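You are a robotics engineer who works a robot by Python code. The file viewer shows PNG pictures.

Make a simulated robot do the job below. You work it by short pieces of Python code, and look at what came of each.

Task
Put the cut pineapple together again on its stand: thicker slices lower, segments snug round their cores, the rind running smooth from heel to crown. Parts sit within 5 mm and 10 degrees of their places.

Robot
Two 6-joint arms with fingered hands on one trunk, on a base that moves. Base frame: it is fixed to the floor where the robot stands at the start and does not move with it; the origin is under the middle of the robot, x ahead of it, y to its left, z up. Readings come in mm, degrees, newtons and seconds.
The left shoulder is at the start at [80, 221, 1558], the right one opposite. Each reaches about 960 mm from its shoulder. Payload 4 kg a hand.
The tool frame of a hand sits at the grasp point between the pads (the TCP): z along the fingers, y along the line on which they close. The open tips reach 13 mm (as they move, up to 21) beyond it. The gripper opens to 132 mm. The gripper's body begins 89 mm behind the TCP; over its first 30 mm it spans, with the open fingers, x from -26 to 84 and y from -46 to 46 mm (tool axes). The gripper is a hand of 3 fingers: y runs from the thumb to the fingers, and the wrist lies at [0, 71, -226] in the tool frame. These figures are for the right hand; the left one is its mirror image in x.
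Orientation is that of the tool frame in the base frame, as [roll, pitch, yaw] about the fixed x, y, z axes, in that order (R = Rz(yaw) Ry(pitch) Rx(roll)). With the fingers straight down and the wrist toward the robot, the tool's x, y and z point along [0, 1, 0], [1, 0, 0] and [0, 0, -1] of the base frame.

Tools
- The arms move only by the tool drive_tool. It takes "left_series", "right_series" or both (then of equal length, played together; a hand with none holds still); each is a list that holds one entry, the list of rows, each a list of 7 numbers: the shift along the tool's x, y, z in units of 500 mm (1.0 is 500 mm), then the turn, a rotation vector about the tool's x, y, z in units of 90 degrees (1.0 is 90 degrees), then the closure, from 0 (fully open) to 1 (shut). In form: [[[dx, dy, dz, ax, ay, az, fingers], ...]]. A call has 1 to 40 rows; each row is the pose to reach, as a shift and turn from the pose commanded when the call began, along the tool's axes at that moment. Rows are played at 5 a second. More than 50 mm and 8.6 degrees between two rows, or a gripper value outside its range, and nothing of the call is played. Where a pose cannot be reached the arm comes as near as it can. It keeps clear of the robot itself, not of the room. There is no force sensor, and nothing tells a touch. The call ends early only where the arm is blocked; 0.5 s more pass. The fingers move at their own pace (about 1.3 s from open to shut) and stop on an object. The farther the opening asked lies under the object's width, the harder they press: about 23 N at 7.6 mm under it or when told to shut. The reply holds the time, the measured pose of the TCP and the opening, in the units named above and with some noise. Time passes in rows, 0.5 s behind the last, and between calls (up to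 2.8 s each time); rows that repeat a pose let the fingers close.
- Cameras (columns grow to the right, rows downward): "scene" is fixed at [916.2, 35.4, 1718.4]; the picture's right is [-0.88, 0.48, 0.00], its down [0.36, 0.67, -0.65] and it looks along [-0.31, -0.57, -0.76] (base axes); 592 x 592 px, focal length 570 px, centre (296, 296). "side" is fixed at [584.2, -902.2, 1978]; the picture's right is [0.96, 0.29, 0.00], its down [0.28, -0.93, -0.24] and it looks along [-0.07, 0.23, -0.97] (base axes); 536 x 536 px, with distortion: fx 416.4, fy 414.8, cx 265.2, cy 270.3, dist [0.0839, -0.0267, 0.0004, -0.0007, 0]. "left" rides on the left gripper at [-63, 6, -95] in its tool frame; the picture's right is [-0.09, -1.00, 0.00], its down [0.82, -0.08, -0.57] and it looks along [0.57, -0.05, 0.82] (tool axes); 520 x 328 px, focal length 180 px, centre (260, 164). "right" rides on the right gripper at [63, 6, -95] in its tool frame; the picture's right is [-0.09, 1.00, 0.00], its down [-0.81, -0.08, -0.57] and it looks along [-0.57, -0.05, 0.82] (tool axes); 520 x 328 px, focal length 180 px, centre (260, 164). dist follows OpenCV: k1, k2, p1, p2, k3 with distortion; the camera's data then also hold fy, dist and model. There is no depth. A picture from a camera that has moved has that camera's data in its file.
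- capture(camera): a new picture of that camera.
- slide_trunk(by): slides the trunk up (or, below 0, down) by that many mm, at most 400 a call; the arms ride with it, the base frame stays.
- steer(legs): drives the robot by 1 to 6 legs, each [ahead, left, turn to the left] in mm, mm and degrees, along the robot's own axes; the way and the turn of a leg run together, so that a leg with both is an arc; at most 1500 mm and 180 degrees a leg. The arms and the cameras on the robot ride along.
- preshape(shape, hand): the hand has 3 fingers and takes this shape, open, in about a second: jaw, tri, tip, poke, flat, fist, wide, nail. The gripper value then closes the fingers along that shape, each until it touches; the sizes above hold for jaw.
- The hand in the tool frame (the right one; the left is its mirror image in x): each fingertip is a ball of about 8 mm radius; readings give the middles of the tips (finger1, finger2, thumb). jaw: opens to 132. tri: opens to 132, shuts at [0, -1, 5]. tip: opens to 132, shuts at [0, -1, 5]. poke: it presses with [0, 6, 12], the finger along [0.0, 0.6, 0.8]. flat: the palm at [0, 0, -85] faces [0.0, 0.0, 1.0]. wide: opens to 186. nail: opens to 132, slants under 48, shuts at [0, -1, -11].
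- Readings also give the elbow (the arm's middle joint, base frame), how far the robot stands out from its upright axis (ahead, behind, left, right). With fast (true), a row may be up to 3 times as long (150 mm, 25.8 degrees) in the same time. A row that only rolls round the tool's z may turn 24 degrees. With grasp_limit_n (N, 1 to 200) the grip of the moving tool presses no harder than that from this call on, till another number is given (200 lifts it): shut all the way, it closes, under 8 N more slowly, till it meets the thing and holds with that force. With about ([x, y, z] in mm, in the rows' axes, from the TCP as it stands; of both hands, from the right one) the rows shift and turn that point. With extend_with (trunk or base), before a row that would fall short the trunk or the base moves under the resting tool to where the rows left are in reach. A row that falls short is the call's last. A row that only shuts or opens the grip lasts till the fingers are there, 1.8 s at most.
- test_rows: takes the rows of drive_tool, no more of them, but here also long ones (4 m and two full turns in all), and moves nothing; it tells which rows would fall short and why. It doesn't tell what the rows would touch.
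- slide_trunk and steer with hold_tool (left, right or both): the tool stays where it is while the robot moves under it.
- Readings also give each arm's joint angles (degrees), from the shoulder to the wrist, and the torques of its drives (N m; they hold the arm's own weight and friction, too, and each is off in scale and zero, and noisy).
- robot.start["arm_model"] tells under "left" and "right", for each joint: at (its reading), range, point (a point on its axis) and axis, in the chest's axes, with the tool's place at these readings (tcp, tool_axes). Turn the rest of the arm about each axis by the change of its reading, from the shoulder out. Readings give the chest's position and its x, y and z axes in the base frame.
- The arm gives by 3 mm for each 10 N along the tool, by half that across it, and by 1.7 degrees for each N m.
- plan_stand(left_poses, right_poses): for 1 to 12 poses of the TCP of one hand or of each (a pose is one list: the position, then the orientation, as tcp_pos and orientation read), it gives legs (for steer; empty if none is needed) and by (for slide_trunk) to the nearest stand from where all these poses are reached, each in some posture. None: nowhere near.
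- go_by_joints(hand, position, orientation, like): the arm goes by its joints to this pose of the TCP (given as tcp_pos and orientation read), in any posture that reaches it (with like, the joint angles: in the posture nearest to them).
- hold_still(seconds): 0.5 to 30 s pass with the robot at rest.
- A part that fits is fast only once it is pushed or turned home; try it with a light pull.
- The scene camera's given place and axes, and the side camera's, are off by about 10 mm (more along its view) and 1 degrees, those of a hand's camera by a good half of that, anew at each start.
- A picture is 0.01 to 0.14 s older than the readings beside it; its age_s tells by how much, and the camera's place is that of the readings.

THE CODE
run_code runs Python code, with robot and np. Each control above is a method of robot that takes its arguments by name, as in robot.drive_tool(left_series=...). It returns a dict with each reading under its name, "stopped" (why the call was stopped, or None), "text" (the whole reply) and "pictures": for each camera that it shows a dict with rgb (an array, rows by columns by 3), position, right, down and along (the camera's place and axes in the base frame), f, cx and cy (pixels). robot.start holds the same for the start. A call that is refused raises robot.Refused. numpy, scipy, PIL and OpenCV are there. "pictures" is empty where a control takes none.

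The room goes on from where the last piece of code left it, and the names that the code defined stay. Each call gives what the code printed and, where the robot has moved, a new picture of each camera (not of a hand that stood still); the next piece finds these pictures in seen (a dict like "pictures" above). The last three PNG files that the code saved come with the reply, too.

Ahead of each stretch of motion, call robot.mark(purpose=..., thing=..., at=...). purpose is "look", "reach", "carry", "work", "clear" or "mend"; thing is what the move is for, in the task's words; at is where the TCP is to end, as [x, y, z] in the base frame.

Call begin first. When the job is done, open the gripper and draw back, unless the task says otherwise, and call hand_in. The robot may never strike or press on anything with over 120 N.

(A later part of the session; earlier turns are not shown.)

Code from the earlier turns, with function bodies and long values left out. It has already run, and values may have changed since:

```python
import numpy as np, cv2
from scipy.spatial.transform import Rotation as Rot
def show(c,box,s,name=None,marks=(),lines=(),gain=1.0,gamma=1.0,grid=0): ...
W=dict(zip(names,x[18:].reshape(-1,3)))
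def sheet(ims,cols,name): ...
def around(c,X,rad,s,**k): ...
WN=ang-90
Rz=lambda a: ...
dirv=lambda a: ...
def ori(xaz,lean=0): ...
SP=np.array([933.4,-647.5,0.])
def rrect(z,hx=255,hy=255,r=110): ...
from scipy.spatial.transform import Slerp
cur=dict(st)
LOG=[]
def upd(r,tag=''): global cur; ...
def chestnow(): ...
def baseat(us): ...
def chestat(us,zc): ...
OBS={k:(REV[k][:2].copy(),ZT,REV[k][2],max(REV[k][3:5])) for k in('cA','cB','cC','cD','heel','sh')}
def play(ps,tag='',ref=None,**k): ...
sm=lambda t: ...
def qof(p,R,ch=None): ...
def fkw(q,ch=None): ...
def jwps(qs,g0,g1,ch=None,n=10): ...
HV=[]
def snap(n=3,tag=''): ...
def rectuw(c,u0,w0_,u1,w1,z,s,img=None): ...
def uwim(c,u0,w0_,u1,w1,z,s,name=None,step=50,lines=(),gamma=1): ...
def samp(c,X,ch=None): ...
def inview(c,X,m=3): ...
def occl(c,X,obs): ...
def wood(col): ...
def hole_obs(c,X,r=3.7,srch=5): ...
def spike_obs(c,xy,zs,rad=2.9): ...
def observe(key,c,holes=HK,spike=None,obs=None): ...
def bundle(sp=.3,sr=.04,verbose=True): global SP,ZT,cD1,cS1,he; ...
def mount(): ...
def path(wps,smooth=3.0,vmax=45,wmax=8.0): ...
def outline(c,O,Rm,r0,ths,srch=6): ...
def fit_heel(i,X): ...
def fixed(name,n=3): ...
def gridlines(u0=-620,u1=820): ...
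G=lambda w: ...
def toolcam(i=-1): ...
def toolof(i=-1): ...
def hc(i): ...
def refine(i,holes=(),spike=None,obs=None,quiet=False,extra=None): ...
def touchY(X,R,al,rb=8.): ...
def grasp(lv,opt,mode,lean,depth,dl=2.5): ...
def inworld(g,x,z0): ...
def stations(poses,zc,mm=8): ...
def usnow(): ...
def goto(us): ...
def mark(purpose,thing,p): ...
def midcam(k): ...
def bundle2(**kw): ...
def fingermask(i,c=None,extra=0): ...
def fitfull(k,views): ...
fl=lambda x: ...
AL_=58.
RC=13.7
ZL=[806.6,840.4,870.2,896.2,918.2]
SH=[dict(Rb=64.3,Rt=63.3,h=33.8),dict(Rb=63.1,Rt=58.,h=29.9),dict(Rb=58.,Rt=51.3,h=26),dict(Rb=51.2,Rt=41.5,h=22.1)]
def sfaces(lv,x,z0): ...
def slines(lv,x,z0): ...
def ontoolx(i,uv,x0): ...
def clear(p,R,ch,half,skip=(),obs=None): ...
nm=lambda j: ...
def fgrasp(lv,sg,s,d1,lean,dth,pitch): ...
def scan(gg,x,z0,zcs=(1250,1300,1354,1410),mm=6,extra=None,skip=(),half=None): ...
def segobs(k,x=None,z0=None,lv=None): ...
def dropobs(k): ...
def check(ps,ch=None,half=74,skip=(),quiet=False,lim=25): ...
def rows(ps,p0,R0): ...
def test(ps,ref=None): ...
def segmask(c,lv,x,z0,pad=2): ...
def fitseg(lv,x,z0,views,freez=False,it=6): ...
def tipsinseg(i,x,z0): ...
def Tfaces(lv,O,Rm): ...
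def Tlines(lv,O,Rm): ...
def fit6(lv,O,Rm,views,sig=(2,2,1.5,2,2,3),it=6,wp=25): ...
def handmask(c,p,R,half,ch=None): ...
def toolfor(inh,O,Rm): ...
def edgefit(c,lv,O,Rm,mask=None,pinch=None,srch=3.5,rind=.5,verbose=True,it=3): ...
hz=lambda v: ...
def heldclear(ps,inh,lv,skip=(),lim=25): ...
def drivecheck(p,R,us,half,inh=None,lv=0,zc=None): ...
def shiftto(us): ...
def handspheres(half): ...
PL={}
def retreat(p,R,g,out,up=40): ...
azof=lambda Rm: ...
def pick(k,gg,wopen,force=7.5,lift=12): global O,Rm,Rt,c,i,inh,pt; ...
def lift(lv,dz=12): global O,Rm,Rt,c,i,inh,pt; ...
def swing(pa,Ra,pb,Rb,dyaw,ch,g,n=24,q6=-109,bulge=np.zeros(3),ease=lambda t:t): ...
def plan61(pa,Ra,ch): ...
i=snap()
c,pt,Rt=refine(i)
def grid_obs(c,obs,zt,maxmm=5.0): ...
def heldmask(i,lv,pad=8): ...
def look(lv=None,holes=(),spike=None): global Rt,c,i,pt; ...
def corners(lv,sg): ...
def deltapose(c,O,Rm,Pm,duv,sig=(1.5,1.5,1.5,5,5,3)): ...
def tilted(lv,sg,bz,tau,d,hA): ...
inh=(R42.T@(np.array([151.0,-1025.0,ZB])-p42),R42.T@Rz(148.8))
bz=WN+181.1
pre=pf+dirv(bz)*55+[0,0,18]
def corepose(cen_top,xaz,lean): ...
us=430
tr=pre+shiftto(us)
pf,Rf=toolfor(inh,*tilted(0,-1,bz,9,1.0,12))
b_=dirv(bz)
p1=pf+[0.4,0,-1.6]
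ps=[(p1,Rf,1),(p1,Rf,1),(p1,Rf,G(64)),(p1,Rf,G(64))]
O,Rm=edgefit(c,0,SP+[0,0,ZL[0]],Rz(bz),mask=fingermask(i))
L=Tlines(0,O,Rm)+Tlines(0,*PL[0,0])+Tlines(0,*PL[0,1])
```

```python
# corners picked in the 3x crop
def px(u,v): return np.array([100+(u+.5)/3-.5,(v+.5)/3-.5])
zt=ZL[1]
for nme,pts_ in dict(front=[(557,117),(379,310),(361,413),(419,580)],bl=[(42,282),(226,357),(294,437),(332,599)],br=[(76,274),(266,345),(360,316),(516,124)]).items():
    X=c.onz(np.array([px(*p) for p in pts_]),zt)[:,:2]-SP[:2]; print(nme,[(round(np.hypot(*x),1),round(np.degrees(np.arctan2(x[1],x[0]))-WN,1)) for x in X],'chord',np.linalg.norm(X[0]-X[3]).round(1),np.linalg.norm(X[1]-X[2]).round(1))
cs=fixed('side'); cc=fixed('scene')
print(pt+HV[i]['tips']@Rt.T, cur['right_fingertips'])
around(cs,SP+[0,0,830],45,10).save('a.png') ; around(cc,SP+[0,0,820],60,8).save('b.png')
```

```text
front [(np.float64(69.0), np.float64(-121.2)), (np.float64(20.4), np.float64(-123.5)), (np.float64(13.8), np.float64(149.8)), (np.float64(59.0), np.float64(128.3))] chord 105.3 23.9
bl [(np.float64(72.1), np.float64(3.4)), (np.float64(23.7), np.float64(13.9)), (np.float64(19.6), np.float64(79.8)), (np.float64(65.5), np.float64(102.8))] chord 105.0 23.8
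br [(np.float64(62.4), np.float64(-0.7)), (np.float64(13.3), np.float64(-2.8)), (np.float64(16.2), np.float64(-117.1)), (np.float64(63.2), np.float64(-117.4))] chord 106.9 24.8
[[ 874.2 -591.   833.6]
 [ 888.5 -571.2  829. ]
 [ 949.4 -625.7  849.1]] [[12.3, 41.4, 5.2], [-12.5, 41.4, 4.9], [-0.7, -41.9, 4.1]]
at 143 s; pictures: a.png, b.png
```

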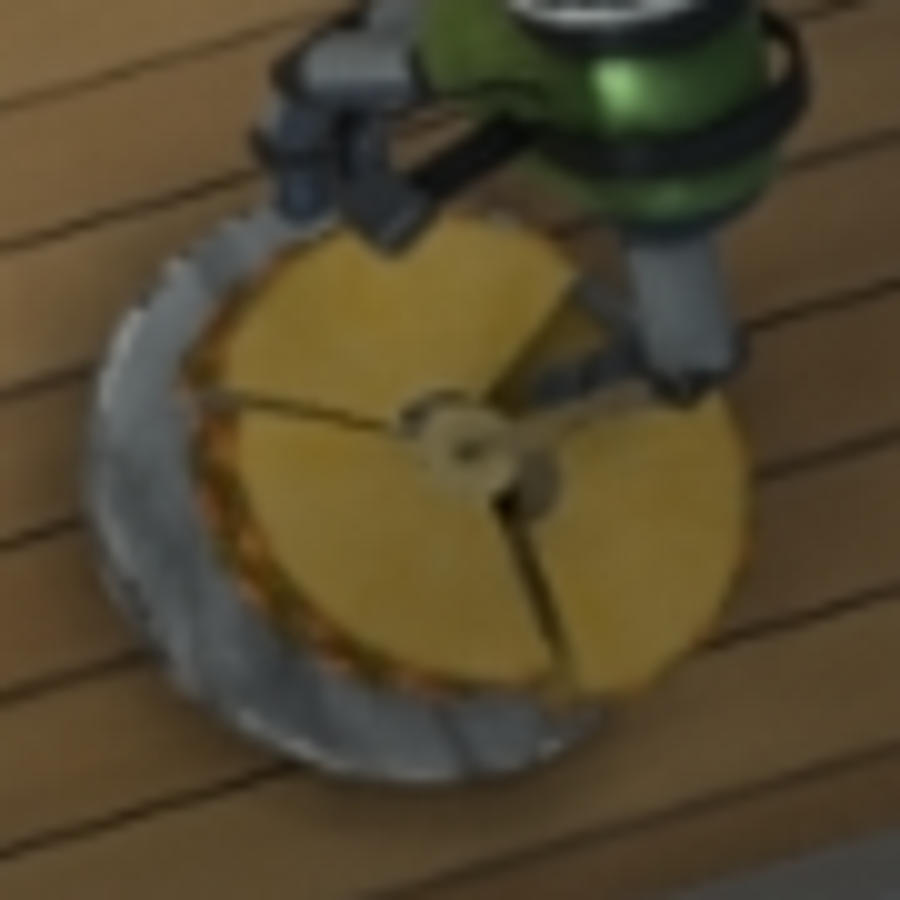

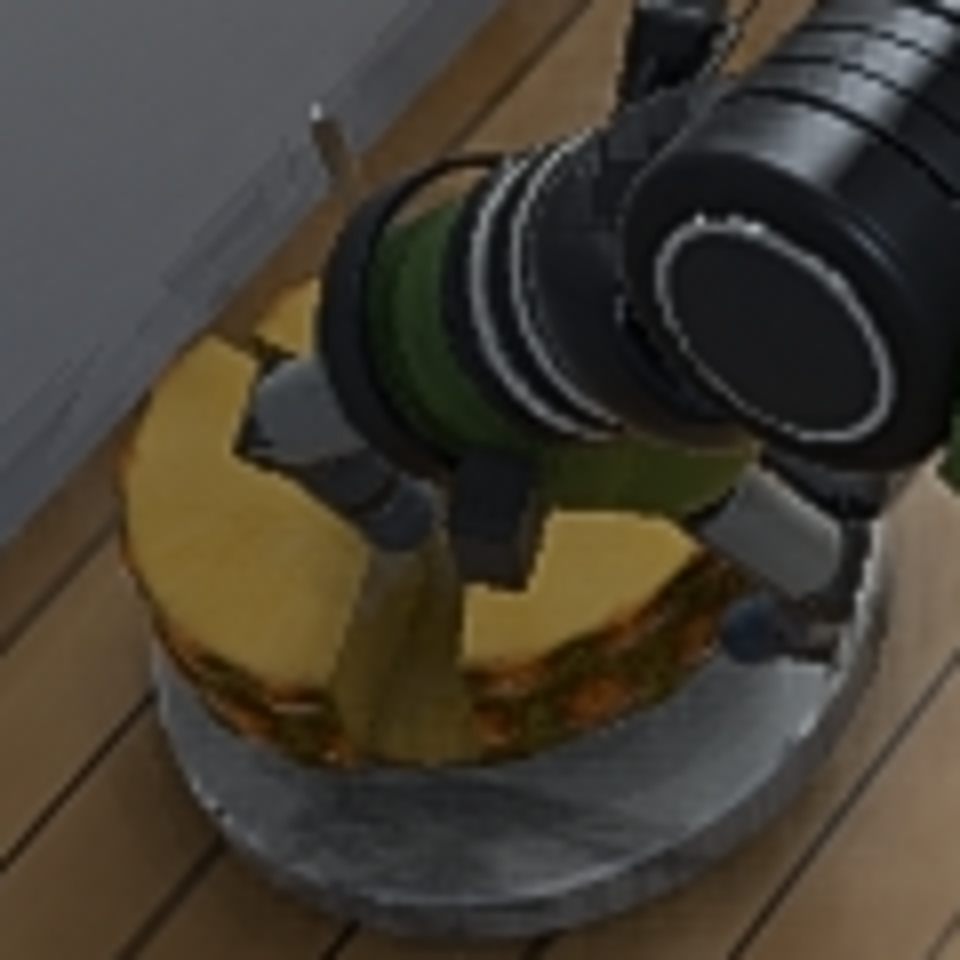

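```python
def fromcorners(c,lv,uv,z0):
    "uv: outer(-), inner(-), inner(+), outer(+) in any consistent order"
    s_=SH[lv]; X=c.onz(np.array(uv),z0+s_['h'])[:,:2]; best=None
    for sg in(1,-1):
        M=np.array([dirv(sg*AL_)*s_['Rt'],dirv(sg*AL_)*RC,dirv(-sg*AL_)*RC,dirv(-sg*AL_)*s_['Rt']])[:,:2]
        a,b=M-M.mean(0),X-X.mean(0); th=np.degrees(np.arctan2((a[:,0]*b[:,1]-a[:,1]*b[:,0]).sum(),(a*b).sum())); R=Rz(th); o=X.mean(0)-R[:2,:2]@M.mean(0)
        e=np.abs(M@R[:2,:2].T+o-X).max()
        if best is None or e<best[0]: best=(e,np.r_[o,z0],R)
    return best[1:]
def rel(O,Rm): d=Rz(-WN)@(O-SP)*[1,1,0]; return np.r_[d[:2],(azof(Rm)-WN)%360]
fm=fingermask(i); NOW={}
for nme,pts_ in dict(front=[(557,117),(379,310),(361,413),(419,580)],bl=[(42,282),(226,357),(294,437),(332,599)],br=[(76,274),(266,345),(360,316),(516,124)]).items():
    O,Rm=fromcorners(c,0,[px(*p) for p in pts_],ZL[0]); print(nme,rel(O,Rm)); O,Rm=edgefit(c,0,O,Rm,mask=fm,srch=2); NOW[nme]=(O,Rm); print('   ',rel(O,Rm))
show(c,(100,0,420,300),3,lines=sum([Tlines(0,*v) for v in NOW.values()],[]),marks=list(pt+HV[i]['tips']@Rt.T)).save('a.png')
for t_,r_ in LOG[:14]: print(t_,r_.get('right_gripper_width'),r_.get('right_fingertips'),r_.get('right_orientation'))
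```

```text
front [ -3.5  -5.4 180.8]
 edgefit O [ 925.2 -645.6  806.6] az 125.1 squeeze 0.0% n [46, 14, 37] rms [0.13, 0.2, 0.58]
    [ -4.   -5.1 181.4]
bl [ 9.3  6.5 55.3]
 edgefit O [ 942.5 -649.8  806.6] az -0.9 squeeze 0.0% n [33, 10, 22] rms [0.13, 0.17, 0.44]
    [ 9.1  7.  55.4]
br [ -0.8  -0.6 301.5]
 edgefit O [ 930.8 -645.5  806.6] az -114.9 squeeze 0.0% n [46, 14, 37] rms [0.09, 0.19, 0.47]
    [ -1.   -0.3 301.4]
arms 131.7 [[11.7, 74.4, 5.1], [-12.0, 73.2, 5.2], [0.4, -74.8, 3.6]] [180.0, 23.9, 143.6]
steer 131.7 [[11.7, 74.4, 5.1], [-12.0, 73.2, 5.2], [0.4, -74.8, 3.6]] [-180.0, 24.0, 143.5]
wide 182.1 [[12.5, 100.2, -11.6], [-12.1, 101.5, -11.7], [0.8, -100.7, -12.8]] [179.9, 23.9, 143.4]
trunk 182.0 [[12.5, 100.2, -11.6], [-12.1, 101.5, -11.7], [0.8, -100.7, -12.8]] [180.0, 24.0, 143.4]
down 124.2 [[11.7, 73.9, 4.7], [-11.8, 72.5, 4.2], [-0.3, -73.0, 3.3]] [-179.9, 24.0, 143.8]
grip 126.5 [[11.9, 66.7, 8.0], [-12.4, 68.2, 6.7], [-0.1, -69.4, 5.4]] [-179.6, 23.9, 143.9]
lift 126.5 [[12.3, 66.2, 6.6], [-11.7, 67.4, 7.0], [-0.6, -67.6, 6.5]] [-179.8, 23.8, 143.9]
carry 125.1 [[12.1, 64.6, 6.3], [-12.0, 65.6, 6.9], [0.2, -68.6, 5.2]] [179.9, 23.7, 143.9]
thread 125.1 [[12.1, 64.6, 6.3], [-12.0, 65.6, 6.9], [0.2, -68.6, 5.2]] [-179.9, 23.7, 143.9]
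slide 125.8 [[12.1, 64.6, 6.3], [-12.0, 65.6, 6.9], [0.2, -68.6, 5.2]] [-179.9, 23.8, 143.9]
release 152.6 [[11.8, 84.9, -1.0], [-12.9, 85.0, -2.3], [-0.1, -87.3, -2.5]] [-179.9, 23.8, 143.9]
reach 52.5 [[11.8, 34.0, 4.6], [-11.5, 34.5, 4.6], [-0.2, -35.0, 3.4]] [-180.0, 23.7, 143.9]
down 39.3 [[12.4, 27.8, 5.0], [-12.6, 27.7, 4.8], [-0.2, -30.3, 4.5]] [179.5, 24.1, 143.3]
grip 15.7 [[12.1, 17.2, 5.9], [-12.3, 17.2, 5.7], [0.1, -17.9, 4.0]] [179.5, 24.1, 143.3]
at 143 s; pictures: a.png
```

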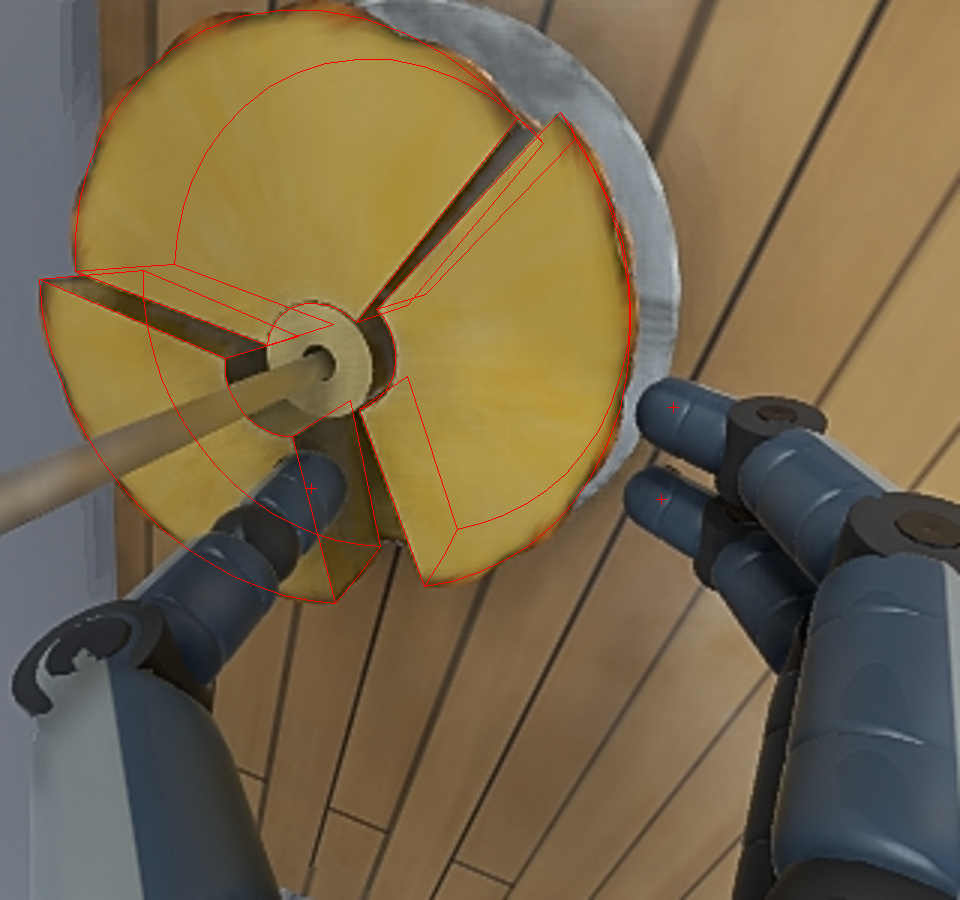

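```python
def d2(a): a=np.radians(a); return np.array([np.cos(a),np.sin(a)])
def R2(a): a=np.radians(a); return np.array([[np.cos(a),-np.sin(a)],[np.sin(a),np.cos(a)]])
def sim2(X0,pushers,lv=0,mu=.6,muf=.3,Fmax=12,steps=2600,Rr=None,trace=False):
    "X0: (x,y,beta) of each segment; pushers: (start xy, direction, travel). Quasi-static, ellipsoid friction; a pusher stops when it meets more than Fmax"
    s_=SH[lv]; Rr=Rr or (s_['Rb']+s_['Rt'])/2; al=np.radians(AL_); cm=2/3*(Rr**3-RC**3)/(Rr**2-RC**2)*np.sin(al)/al; cg2=(Rr**2+RC**2)/2-cm**2; cg2*=.85
    X=np.array(X0,float); n=len(X); P=[np.array(p[0],float) for p in pushers]; tv=np.zeros(len(P)); spr={}; k=10.; dv=.012
    conc=np.array([d2(a)*RC for a in np.linspace(-AL_,AL_,9)]); cor=np.array([d2(sg*AL_)*r for sg in(1,-1) for r in(RC,s_['Rb'])]); V=np.zeros((n,3)); cr=lambda a,b:a[0]*b[1]-a[1]*b[0]
    for it in range(steps):
        Rs=[R2(x[2]) for x in X]; C=[X[j,:2]+Rs[j][:,0]*cm for j in range(n)]; F=np.zeros((n,3)); new={}
        vel=lambda j,p:V[j,:2]+V[j,2]*np.array([-(p-C[j])[1],(p-C[j])[0]])
        def con(key,j,p,nn,pen,m,vo,j2=None):
            t=np.array([-nn[1],nn[0]]); ft=np.clip(spr.get(key,0)-k*((vel(j,p)-vo)@t),-m*k*pen,m*k*pen); new[key]=ft; f=nn*k*pen+t*ft
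            F[j]+=[*f,cr(p-C[j],f)]
            if j2 is not None: F[j2]-=[*f,cr(p-C[j2],f)]
            return f
        for j in range(n):
            Q=conc@Rs[j].T+X[j,:2]; r=np.linalg.norm(Q,axis=1)
            for a in np.where(r<13.3)[0]: con(('c',j,a),j,Q[a],Q[a]/r[a],13.3-r[a],muf,0)
            Q=cor@Rs[j].T+X[j,:2]
            for j2 in range(n):
                if j2!=j:
                    L=(Q-X[j2,:2])@Rs[j2]
                    for sg in(1,-1):
                        pen=-(L@d2(sg*(AL_+90))); s=L@d2(sg*AL_)
                        for a in np.where((pen>0)&(pen<3)&(s>RC)&(s<s_['Rb']+.5))[0]: con(('f',j,j2,sg,a),j,Q[a],Rs[j2]@d2(sg*(AL_+90)),pen[a],muf,vel(j2,Q[a]),j2)
        for a,(p0,d,T) in enumerate(pushers):
            f=0
            for j in range(n):
                L=(P[a]-X[j,:2])@Rs[j]; r=np.hypot(*L)
                if r<Rr+8 and r>Rr and abs(np.degrees(np.arctan2(L[1],L[0])))<AL_: nn=-(P[a]-X[j,:2])/r; f+=con(('p',a,j),j,P[a]+nn*8,nn,Rr+8-r,mu,spr.get(('v',a),0))@d
            st=dv*(f<Fmax and tv[a]<T); P[a]=P[a]+d*st; tv[a]+=st; new['v',a]=d*st
        spr=new
        for j in range(n):
            g=np.sqrt(F[j,0]**2+F[j,1]**2+F[j,2]**2/cg2); V[j]=0
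            if g>1: V[j]=.008*(1-1/g)*np.array([F[j,0],F[j,1],F[j,2]/cg2]); Cn=C[j]+V[j,:2]; X[j,2]+=np.degrees(V[j,2]); X[j,:2]=Cn-d2(X[j,2])*cm
    return X,tv
X0=[rel(*NOW[k])+[.5,.2,0] for k in('br','bl','front')]
import time; t0=time.time()
for b,off in((28,10),(28,18),(28,25),(38,10),(38,18),(45,12),(45,5)):
    d=d2(b); l=d2(b+90)
    pu=[(d*86+l*off,-d,40),(-d*82+l*(off+11),d,40),(-d*82+l*(off-11),d,40)]
    X,tv=sim2(X0,pu); print(b,off,X.round(1).tolist(),tv.round(0),round(time.time()-t0))
```

```text
28 10 [[-0.1, -0.2, 301.0], [-0.7, -0.1, 57.0], [0.7, 0.6, 183.8]] [17. 15. 12.] 2
28 18 [[0.0, -0.2, 301.0], [-0.6, -0.3, 57.4], [0.8, 0.2, 183.4]] [18. 19. 13.] 4
28 25 [[-0.0, -0.4, 301.2], [-0.3, -0.5, 57.8], [0.9, 0.0, 183.1]] [21. 22. 14.] 5
38 10 [[0.3, -0.5, 299.4], [-0.3, -0.5, 55.4], [0.2, 1.4, 183.6]] [17. 15. 12.] 7
38 18 [[0.3, -0.5, 299.5], [-0.3, -0.6, 55.6], [0.6, 0.8, 182.7]] [18. 19. 13.] 9
45 12 [[0.8, -0.6, 298.2], [-0.2, -0.6, 54.2], [-0.9, 2.7, 184.4]] [17. 16. 13.] 11
45 5 [[0.9, -0.6, 298.0], [-0.3, -0.6, 54.1], [-1.5, 3.4, 185.4]] [16. 14. 13.] 13
at 143 s; pictures: none, as the robot has not moved
```

```python
for b,off in((20,10),(22,14),(25,12)):
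    d=d2(b); l=d2(b+90)
    pu=[(d*86+l*(off-3),-d+l*.2,40),(-d*82+l*(off+9.5-3),d+l*.2,40),(-d*82+l*(off-9.5-3),d+l*.2,40)]
    X,tv=sim2(X0,pu); print(b,off,X.round(1).tolist(),tv.round(0))
dropobs('sp1'); dropobs('sp0')
for j,k in enumerate(('br','bl','front')): O_,R_=NOW[k]; OBS.update(segobs('p%d'%j,np.r_[O_[:2],azof(R_)],ZL[0],0))
def squeezepose(b,off,lean,z,sh=0):
    R=ori(WN+b-90,lean); tip=SP+dirv(WN+b+90)*off+dirv(WN+b)*sh+[0,0,z]; return tip-R[:,2]*6,R
for lean in(30,34,38,42):
    p,R=squeezepose(23,12,lean,825,2.5); print(lean,p,end='')
    check([(p,R)],half=88,lim=30); check([(p,R)],half=72,lim=30)
```

```text
20 10 [[-0.0, -0.1, 301.1], [-4.0, 8.8, 52.3], [0.8, 0.2, 182.9]] [16. 15. 12.]
22 14 [[-0.1, -0.1, 301.1], [-2.9, 6.4, 54.4], [0.8, 0.1, 182.6]] [16. 16. 12.]
25 12 [[-0.3, -0.1, 301.3], [-2.6, 5.8, 54.4], [0.8, 0.3, 182.4]] [16. 16. 12.]
30 [ 938.7 -639.9  830.2] n 1 margins [ 38.  87.  48. 117.  44.  26.] minJ4 50 step 0 qend [ 69.  37.  50.  47. -71. 146.] {'heel': '16 finger r0', 'spike': '12 palm r0', 'sp0': '22 finger r0', 'sp1': '2 thumb r0', 'sp2': '0 finger r0'}
 n 1 margins [ 38.  87.  48. 117.  44.  26.] minJ4 50 step 0 qend [ 69.  37.  50.  47. -71. 146.] {'heel': '6 finger r0', 'spike': '12 palm r0', 'sp0': '19 thumb r0', 'sp1': '-9 thumb r0', 'sp2': '-10 finger r0'}
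34 [ 938.5 -640.2  830. ] n 1 margins [ 37.  84.  42. 114.  44.  28.] minJ4 44 step 0 qend [ 70.  40.  44.  50. -71. 144.] {'heel': '16 finger r0', 'spike': '21 palm r0', 'sp0': '19 finger r0', 'sp1': '1 thumb r0', 'sp2': '0 finger r0'}
 n 1 margins [ 37.  84.  42. 114.  44.  28.] minJ4 44 step 0 qend [ 70.  40.  44.  50. -71. 144.] {'heel': '5 finger r0', 'spike': '21 palm r0', 'sp0': '17 finger r0', 'sp1': '-9 thumb r0', 'sp2': '-10 finger r0'}
38 [ 938.3 -640.5  829.7] n 1 margins [ 36.  81.  35. 110.  44.  30.] minJ4 37 step 0 qend [ 71.  43.  37.  54. -71. 142.] {'heel': '16 finger r0', 'stand': '30 finger r0', 'spike': '28 palm r0', 'sp0': '17 finger r0', 'sp1': '1 thumb r0', 'sp2': '-0 finger r0'}
 n 1 margins [ 36.  81.  35. 110.  44.  30.] minJ4 37 step 0 qend [ 71.  43.  37.  54. -71. 142.] {'heel': '5 finger r0', 'stand': '30 finger r0', 'spike': '28 palm r0', 'sp0': '14 finger r0', 'sp1': '-9 thumb r0', 'sp2': '-10 finger r0'}
42 [ 938.1 -640.8  829.5] n 1 margins [ 35.  76.  24. 106.  45.  35.] minJ4 26 step 0 qend [ 72.  48.  26.  58. -70. 137.] {'heel': '15 finger r0', 'stand': '29 finger r0', 'sp0': '14 finger r0', 'sp1': '0 thumb r0', 'sp2': '-2 finger r0'}
 n 1 margins [ 35.  76.  24. 106.  45.  35.] minJ4 26 step 0 qend [ 72.  48.  26.  58. -70. 137.] {'heel': '4 finger r0', 'stand': '29 finger r0', 'sp0': '11 finger r0', 'sp1': '-9 thumb r0', 'sp2': '-10 finger r0'}
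at 143 s; pictures: none, as the robot has not moved
```

```python
t0=time.time()
for b in(34,39,44):
  for off in(8,14,20):
    d=d2(b); l=d2(b+90); res=[]
    for mu,muf in((.6,.3),(.7,.7)):
        pu=[(d*86+l*(off-4),-d+l*.24,40),(-d*82+l*(off+10-3),d+l*.2,40),(-d*82+l*(off-10-3),d+l*.2,40)]
        X,tv=sim2(X0,pu,mu=mu,muf=muf,steps=2200); res.append(X.round(1).tolist())
    print(b,off,res[0],'|',res[1])
print(time.time()-t0)
```

```text
34 8 [[-0.5, -0.1, 301.4], [-0.6, -0.3, 59.0], [0.3, 1.3, 182.4]] | [[-0.5, -0.1, 301.4], [-1.7, 3.4, 55.4], [-0.1, 1.8, 183.0]]
34 14 [[-0.5, -0.1, 301.4], [-0.5, -0.4, 59.4], [0.7, 0.8, 181.7]] | [[-0.5, -0.1, 301.4], [-0.7, -0.1, 59.2], [0.4, 1.1, 182.1]]
34 20 [[-0.5, -0.1, 301.4], [-0.3, -0.6, 59.8], [0.8, 0.4, 181.3]] | [[-0.5, -0.1, 301.4], [-0.2, -0.6, 59.8], [0.8, 0.5, 181.3]]
39 8 [[-0.5, -0.1, 301.4], [-0.5, -0.4, 58.1], [-0.6, 2.4, 183.2]] | [[-0.5, -0.1, 301.4], [-0.7, -0.1, 57.9], [-0.6, 2.4, 183.2]]
39 14 [[-0.5, -0.2, 301.4], [-0.3, -0.6, 58.5], [0.3, 1.4, 181.8]] | [[-0.5, -0.2, 301.4], [-0.1, -0.6, 58.5], [-0.0, 1.8, 182.2]]
39 20 [[-0.5, -0.2, 301.4], [-0.2, -0.6, 58.8], [0.7, 0.8, 180.9]] | [[-0.5, -0.2, 301.4], [-0.1, -0.6, 58.8], [0.5, 1.1, 181.2]]
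44 8 [[-0.4, -0.4, 301.1], [-0.3, -0.6, 57.2], [-1.1, 3.2, 183.4]] | [[-0.5, -0.4, 301.2], [-0.1, -0.6, 57.3], [-1.1, 3.2, 183.4]]
44 14 [[-0.4, -0.4, 301.2], [-0.2, -0.6, 57.5], [-0.5, 2.5, 182.4]] | [[-0.5, -0.4, 301.3], [-0.0, -0.6, 57.5], [-0.5, 2.5, 182.4]]
44 20 [[-0.4, -0.4, 301.3], [-0.2, -0.6, 57.8], [0.2, 1.6, 181.1]] | [[-0.5, -0.1, 301.4], [7.5, 0.3, 60.9], [0.0, 1.8, 181.4]]
28.346965312957764
at 143 s; pictures: none, as the robot has not moved
```

```python
for lean in(32,35):
    psq,Rsq=squeezepose(36,17,lean,824,2.7); print(lean,psq,end=''); check([(psq,Rsq)],half=89,lim=30)
psq,Rsq=squeezepose(36,17,34,824,2.7)
sl_=Slerp([0,1],Rot.from_matrix([Rt,Rsq])); Ri=lambda t:sl_(t).as_matrix()
wo=166
wps=[(pt,Rt,G(64)),(pt+[0,0,14],Rt,G(64),9),(pt+[2,0,62],Ri(.1),G(wo),22),(psq+[0,0,72],Ri(.95),G(wo),22),(psq+[0,0,40],Rsq,G(wo),22),(psq,Rsq,G(wo),14)]
ps=path(wps,smooth=2.5); 
for hf in(42,65,92): print(hf,end=''); check(ps[:5] if hf==42 else ps[2:7] if hf==65 else ps[4:],half=hf,lim=30)
for p,R,g in ps:
    q,d=clear(p,R,chestnow(),92 if g<.3 else 42); print(p,round(g,2),q.round(0),'spike %.0f %s'%(d['spike'].min(),nm(d['spike'].argmin())))
```

```text
32 [ 939.  -634.1  829.1] n 1 margins [ 38.  78.  30. 113.  39.  40.] minJ4 32 step 0 qend [ 69.  46.  32.  51. -76. 132.] {'heel': '17 finger r0', 'spike': '11 palm r0', 'sp0': '14 finger r0', 'sp1': '2 thumb r0', 'sp2': '0 finger r0'}
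35 [ 938.9 -634.3  828.9] n 1 margins [ 38.  72.  17. 110.  41.  45.] minJ4 19 step 0 qend [ 69.  52.  19.  54. -74. 127.] {'heel': '16 finger r0', 'stand': '29 finger r0', 'spike': '18 palm r0', 'sp0': '12 finger r0', 'sp1': '1 thumb r0', 'sp2': '-1 finger r0'}
42 n 5 margins [ 48.  75.  46. 147.  47.  19.] minJ4 97 step 5.0 qend [ 59.  14. 100.  17. -68. 152.] {'heel': '25 finger r0', 'spike': '15 thumb r0', 'core': '9 thumb r0', 'sp0': '29 thumb r0', 'sp1': '4 thumb r0', 'sp2': '4 finger r0'}
65 n 5 margins [ 43.  76.  46. 135.  38.  19.] minJ4 90 step 7.0 qend [ 64.  22.  90.  29. -77. 151.] {'spike': '13 thumb r4', 'sp1': '26 thumb r0', 'sp2': '28 finger r0'}
92 n 12 margins [ 38.  74.  23. 112.  31.  20.] minJ4 25 step 11.0 qend [ 69.  50.  25.  52. -75. 129.] {'heel': '19 finger r11', 'stand': '30 finger r11', 'spike': '16 thumb r2', 'sp0': '13 finger r11', 'sp1': '4 thumb r11', 'sp2': '0 finger r11'}
[ 914.7 -602.3  846.6] 0.65 [ 57.   9.  97.  11. -54. 152.] spike 15 thumb
[ 914.7 -602.3  852.5] 0.65 [ 57.   9.  98.  11. -55. 152.] spike 15 thumb
[ 915.1 -602.3  865.7] 0.09 [ 57.  10.  99.  12. -58. 152.] spike 25 thumb
[ 915.8 -602.4  883.9] 0.09 [ 58.  11. 101.  14. -62. 153.] spike 24 thumb
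[ 917.7 -604.2  898.7] 0.09 [ 59.  14. 100.  17. -68. 152.] spike 22 thumb
[ 920.8 -608.2  905. ] 0.09 [ 61.  18.  97.  23. -73. 152.] spike 19 thumb
[ 924.9 -614.   904.5] 0.09 [ 64.  22.  90.  29. -77. 151.] spike 16 thumb
[ 929.  -620.   903.5] 0.09 [ 66.  27.  82.  36. -80. 150.] spike 18 thumb
[ 933.2 -626.   902.4] 0.09 [ 67.  33.  72.  41. -83. 148.] spike 25 palm
[ 936.6 -630.9  897.9] 0.09 [ 68.  38.  61.  46. -84. 146.] spike 22 palm
[ 938.5 -633.6  886. ] 0.09 [ 69.  42.  50.  49. -84. 142.] spike 17 palm
[ 938.9 -634.2  869.2] 0.09 [ 69.  44.  42.  50. -82. 138.] spike 16 palm
[ 938.9 -634.2  853.3] 0.09 [ 69.  46.  36.  51. -79. 135.] spike 16 palm
[ 938.9 -634.2  840.2] 0.09 [ 69.  48.  31.  52. -77. 132.] spike 16 palm
[ 938.9 -634.2  832. ] 0.09 [ 69.  49.  27.  52. -75. 130.] spike 16 palm
[ 938.9 -634.2  829. ] 0.09 [ 69.  50.  25.  52. -75. 129.] spike 16 palm
at 143 s; pictures: none, as the robot has not moved
```

```python
psq,Rsq=squeezepose(36,16,32,828,2.5)
sl_=Slerp([0,1],Rot.from_matrix([Rt,Rsq])); wo=168
wps=[(pt,Rt,G(64)),(pt+[0,0,14],Rt,G(64),9),(pt+[2,0,62],Ri(.1),G(wo),22),(psq+[0,0,72],Ri(.95),G(wo),22),(psq+[0,0,40],Rsq,G(wo),22),(psq,Rsq,G(wo),12)]
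ps=path(wps,smooth=2.5); check(ps[4:],half=92,lim=30)
if test(ps,ref=(pt,Rt)):
    mark('mend','lowest slice: push its segments snug round the core',psq)
    play(ps,'around',ref=(pt,Rt)); look(spike=np.arange(850,900,5.)); print('off',pt-psq)
    show(c,(40,0,480,300),2.5,lines=sum([Tlines(0,*v) for v in NOW.values()],[]),marks=list(pt+HV[i]['tips']@Rt.T)).save('a.png')
    for T in pt+HV[i]['tips']@Rt.T: print(rel(T,Rt)[:2],T[2])
```

```text
n 13 margins [ 38.  78.  32. 113.  31.  20.] minJ4 34 step 10.0 qend [ 69.  46.  34.  51. -76. 132.] {'heel': '21 finger r12', 'spike': '12 palm r11', 'sp0': '18 finger r12', 'sp1': '5 thumb r12', 'sp2': '3 finger r12'}
 test: every row is in reach | max step 17.2 mm 7.5 deg
around t 147.0 stop None tcp [ 939.4 -635.2  832.9] ori [179.8, 32.1, -110.3] w 170.1 tips [[12.5, 93.4, -6.8], [-11.5, 92.5, -7.1], [-0.2, -93.3, -9.1]] q [ 69.3  45.1  35.7  50.4 -77.4 132.9] base [526.4, 79.9, 0.4] chest [529.9, 81.0, 1355.8]
refine 47 8 [] 10 tool [ 938.23 -635.83  832.73] -reading [-1.17 -0.63 -0.17] -camdata [ 0.23 -0.3   0.27] rot [ 0.05 -0.19  0.02] rms 0.53
off [-0.2 -0.9 -0.4]
[-72.3 -55. ] 832.009569563049
[-83.4 -38.1] 844.9976422063061
[73.5 62. ] 840.3908003414858
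at 147 s; pictures: scene, right, side, a.png
```

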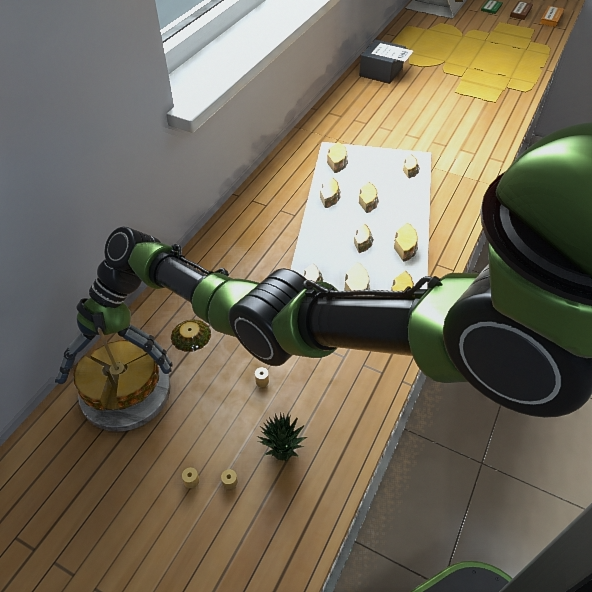

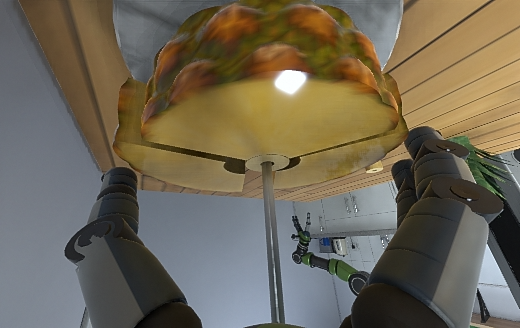

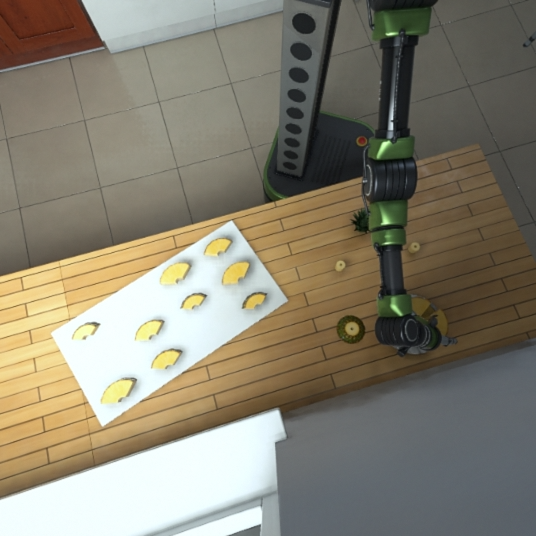

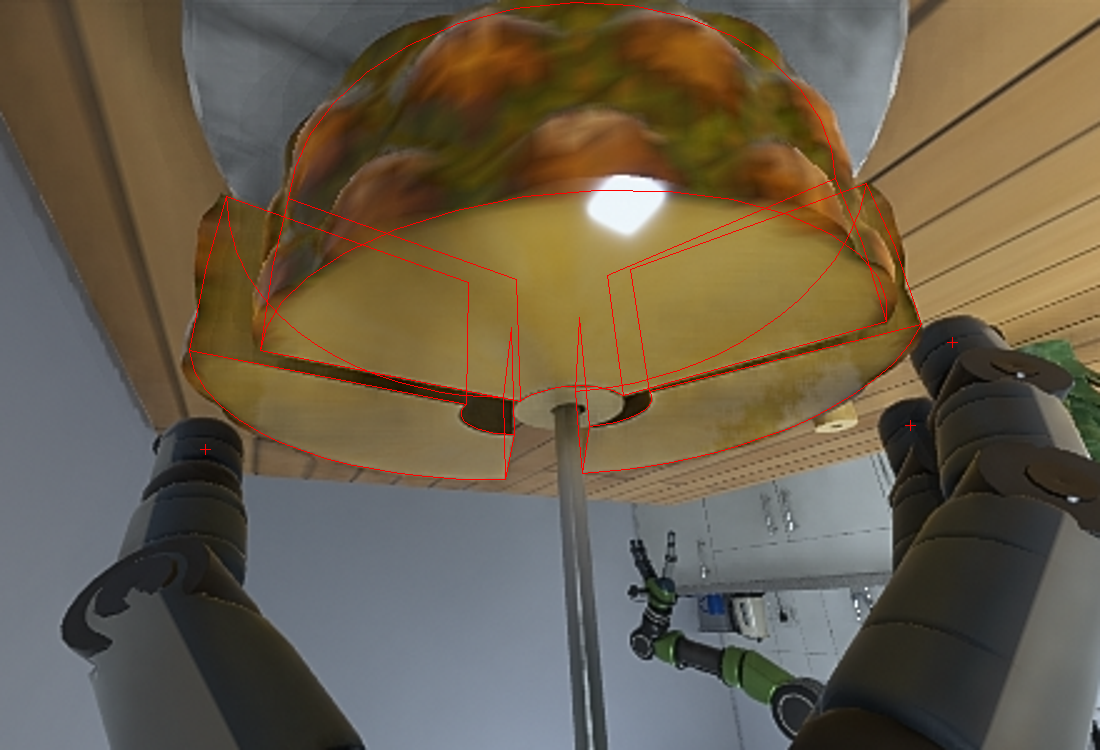

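```python
play([(pt,Rt,1)]*3,'squeeze',ref=(pt,Rt),grasp_limit_n=4); look(spike=np.arange(850,900,5.))
NOM={k:(SP+[0,0,ZL[0]],Rz(WN+b)) for k,b in(('br',301.4),('bl',59),('front',181.4))}
show(c,(40,0,480,300),2.5,lines=sum([Tlines(0,*v)[:1] for v in NOM.values()],[]),marks=list(pt+HV[i]['tips']@Rt.T)).save('a.png')
for T in pt+HV[i]['tips']@Rt.T: print(rel(T,Rt)[:2],T[2])
cc=fixed('scene'); around(cc,SP+[0,0,820],60,8).save('b.png')
```

```text
squeeze t 152.5 stop None tcp [ 939.2 -635.1  833.2] ori [-180.0, 32.1, -110.3] w 126.2 tips [[12.1, 71.1, 6.1], [-11.7, 64.1, 5.4], [-0.2, -70.9, 5.5]] q [ 69.3  45.   35.9  50.4 -77.4 132.9] base [526.4, 79.9, 0.4] chest [529.6, 81.3, 1355.8]
refine 48 8 [] 10 tool [ 938.12 -635.6   833.29] -reading [-1.08 -0.5   0.09] -camdata [ 0.28 -0.22  0.47] rot [ 0.03 -0.04 -0.07] rms 0.37
[-58.6 -36.2] 821.6209266444147
[-64.5 -16.1] 834.853973011209
[50.4 55.3] 828.8064739671896
at 154 s; pictures: scene, right, side, a.png, b.png
```

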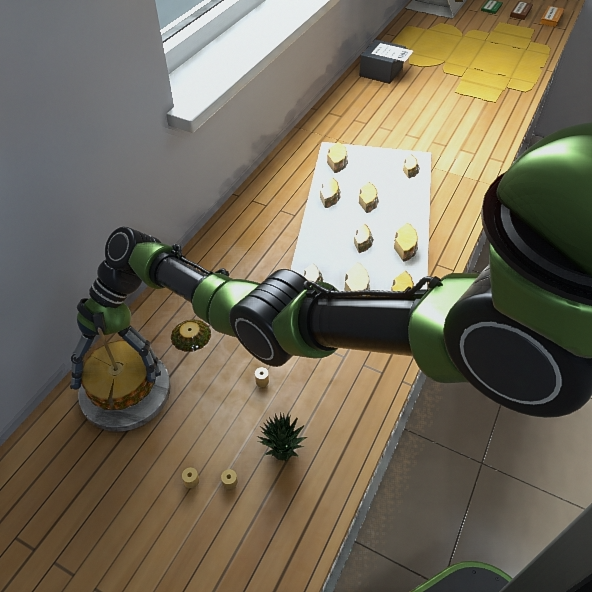

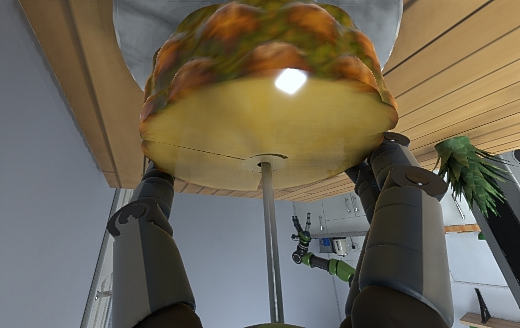

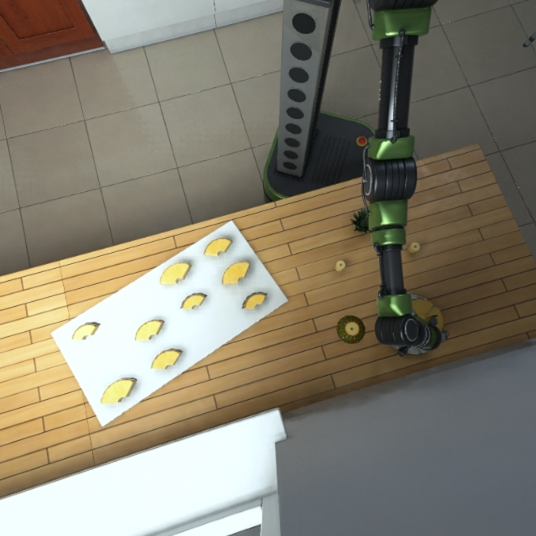

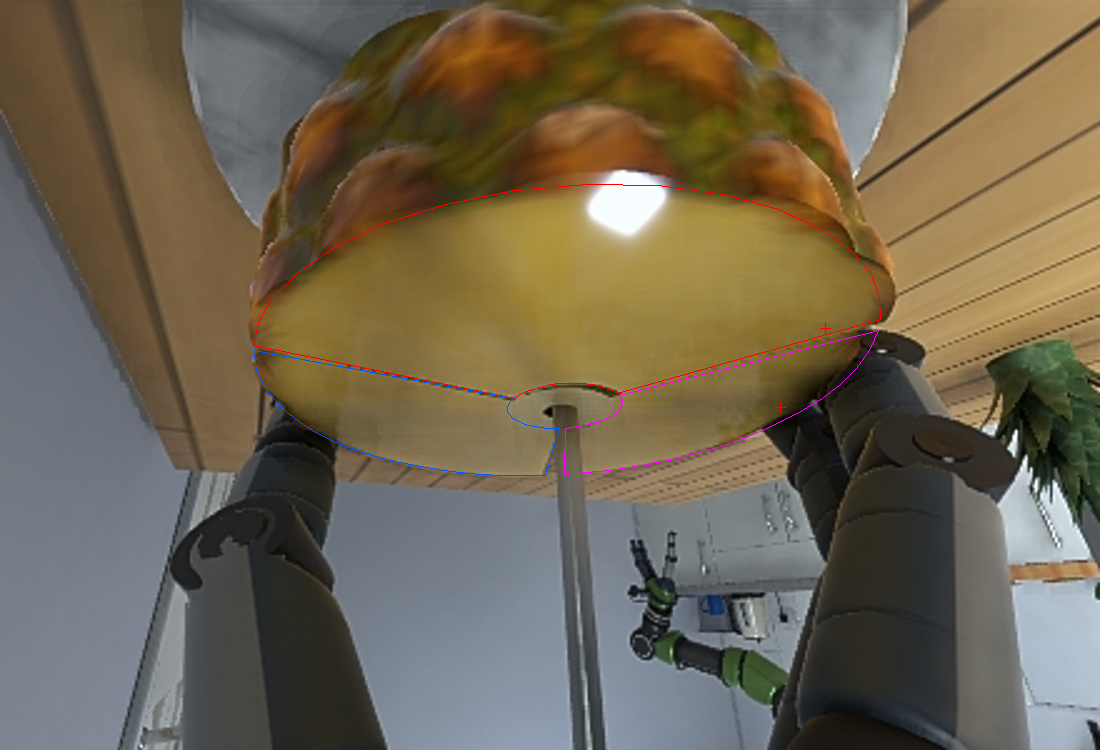

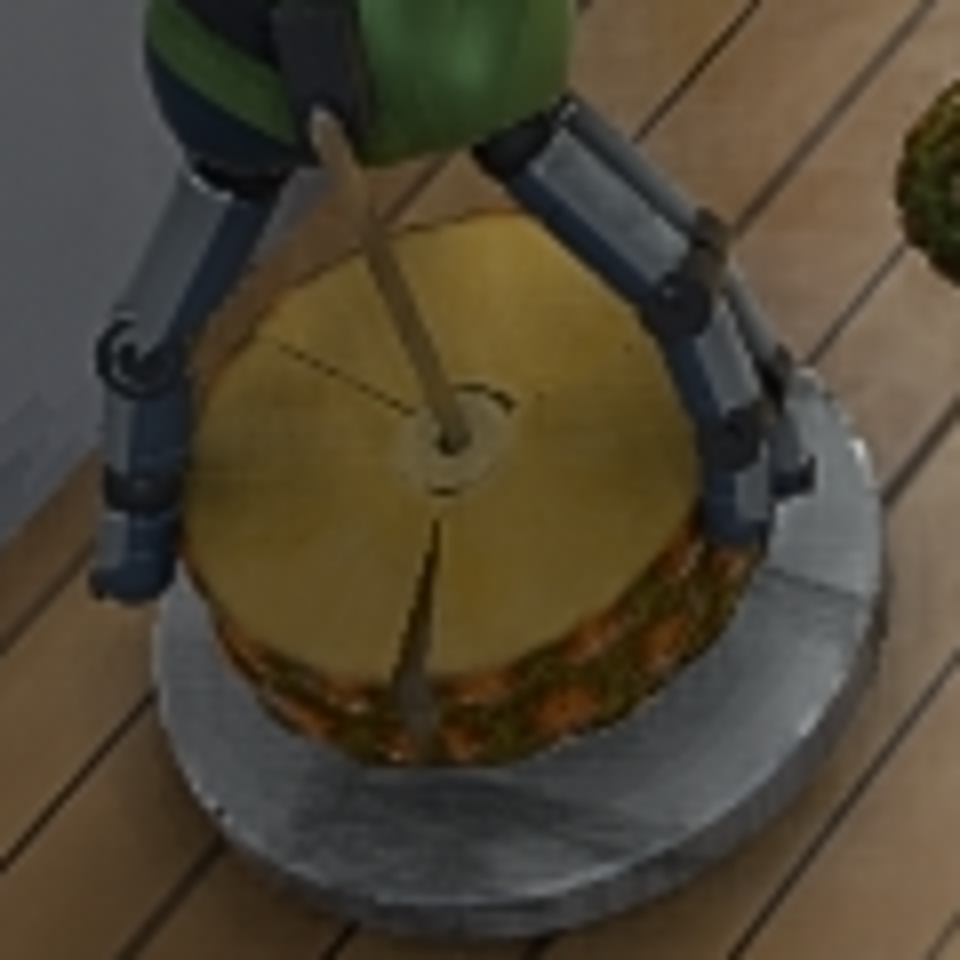

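```python
for k in('sp0','sp1','sp2','heel','core'): dropobs(k)
OBS['heel']=(SP[:2].copy(),780,ZL[1],65.5); print([k for k in OBS if '.' not in k])
pc,Rc=corepose(W['cB'],-120,24); hov=pc+[0,0,38]
xd=hz(Rt[:,0]); sl_=Slerp([0,1],Rot.from_matrix([Rt,Rc]))
wps=[(pt,Rt,G(146)),(pt+[0,0,32],Rt,G(146),14),(pt+xd*42+[0,0,48],Ri(.6),G(146),22),(pt+xd*42+hz(Rt[:,1])*90+[0,0,45],Rc,G(146),35),(hov+[0,0,10],Rc,G(46),40),(hov,Rc,G(46),15)]
ps=path(wps,smooth=2.5); check(ps,half=82,lim=30)
for p,R,g in ps:
    q,d=clear(p,R,chestnow(),82 if g<.3 else 35); print(p,round(g,2),q.round(0),'spike %.0f %s wall %.0f heel %.0f'%(d['spike'].min(),nm(d['spike'].argmin()),d['wall'].min(),d['heel'].min()))
```

```text
['cB', 'cC', 'cD', 'sh', 'stand', 'spike', 'crown', 'heel']
 n 15 margins [ 14.  77.  32. 113.  18.  27.] minJ4 34 step 9.0 qend [ 93.  11.  91.  46. -97. 134.] {'spike': '13 palm r0', 'heel': '1 finger r0'}
[ 938.1 -635.6  836.3] 0.2 [ 69.  46.  34.  51. -77. 133.] spike 13 palm wall 53 heel 1
[ 938.1 -635.6  844.4] 0.2 [ 69.  45.  37.  50. -78. 134.] spike 14 palm wall 53 heel 4
[ 937.4 -637.5  856.5] 0.2 [ 69.  44.  41.  50. -80. 136.] spike 16 palm wall 52 heel 7
[ 934.2 -646.2  867.4] 0.2 [ 70.  44.  43.  49. -80. 138.] spike 24 palm wall 49 heel 14
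[ 926.5 -659.6  875.3] 0.2 [ 70.  44.  46.  47. -80. 140.] spike 37 palm wall 44 heel 23
[ 908.9 -665.3  879.2] 0.2 [ 72.  41.  52.  45. -80. 142.] spike 47 palm wall 49 heel 28
[ 882.  -659.6  879.8] 0.2 [ 74.  37.  60.  44. -83. 144.] spike 44 thumb wall 68 heel 27
[ 850.2 -646.   877.1] 0.2 [ 76.  32.  69.  43. -86. 145.] spike 28 thumb wall 96 heel 24
[ 818.7 -628.8  871.2] 0.75 [ 79.  27.  76.  44. -88. 144.] spike 65 thumb wall 140 heel 23
[ 787.6 -608.3  862.2] 0.75 [ 82.  22.  81.  44. -91. 143.] spike 92 thumb wall 174 heel 44
[ 756.5 -587.   852.5] 0.75 [ 85.  18.  86.  45. -93. 141.] spike 124 thumb wall 209 heel 73
[ 725.8 -565.9  842.7] 0.75 [ 88.  14.  89.  45. -96. 139.] spike 158 thumb wall 244 heel 105
[ 703.7 -550.8  832.5] 0.75 [ 91.  12.  91.  46. -97. 136.] spike 183 thumb wall 269 heel 125
[ 693.2 -543.6  825.5] 0.75 [ 92.  11.  92.  46. -97. 135.] spike 195 thumb wall 281 heel 135
[ 692.3 -542.9  822.5] 0.75 [ 93.  11.  91.  46. -97. 134.] spike 196 thumb wall 282 heel 136
at 154 s; pictures: none, as the robot has not moved
```

```python
if test(ps,ref=(pt,Rt)):
    mark('reach','core of the second slice',pc)
    play([(pt,Rt,G(146))]+ps,'to core',ref=(pt,Rt)); look(holes=['cB'])
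    cs=fixed('side'); cc=fixed('scene')
    uv=hole_obs(c,W['cB']); print('core seen at',c.onz(np.array([uv]),W['cB'][2]),W['cB'])
    L=sum([Tlines(0,*v)[:1] for v in NOM.values()],[])
    sheet([around(cs,SP+[0,0,830],35,9,gain=1.6,lines=L),around(cc,SP+[0,0,820],52,6,gain=1.6,lines=L),around(cs,SP+[0,0,830],35,9,gain=1.6),around(cc,SP+[0,0,820],52,6,gain=1.6)],2,'a.png')
```

```text
test: every row is in reach | max step 38.9 mm 2.9 deg
to core t 161.1 stop None tcp [ 693.5 -541.7  823.1] ori [179.7, 24.0, -120.0] w 49.0 tips [[11.7, 34.1, 4.7], [-11.7, 32.9, 5.0], [-0.8, -32.7, 3.6]] q [ 92.9  10.5  91.8  46.1 -97.7 134.6] base [526.4, 79.9, 0.4] chest [528.3, 81.3, 1354.6]
refine 49 64 ['cB'] 0 tool [ 693.05 -543.    822.83] -reading [-0.45 -1.3  -0.27] -camdata [ 0.9  -0.6  -0.88] rot [-0.   -0.07 -0.07] rms 0.78
core seen at [[ 691.8 -540.1  790.4]] [ 691.9 -540.6  790.4]
at 161 s; pictures: scene, right, side, a.png
```

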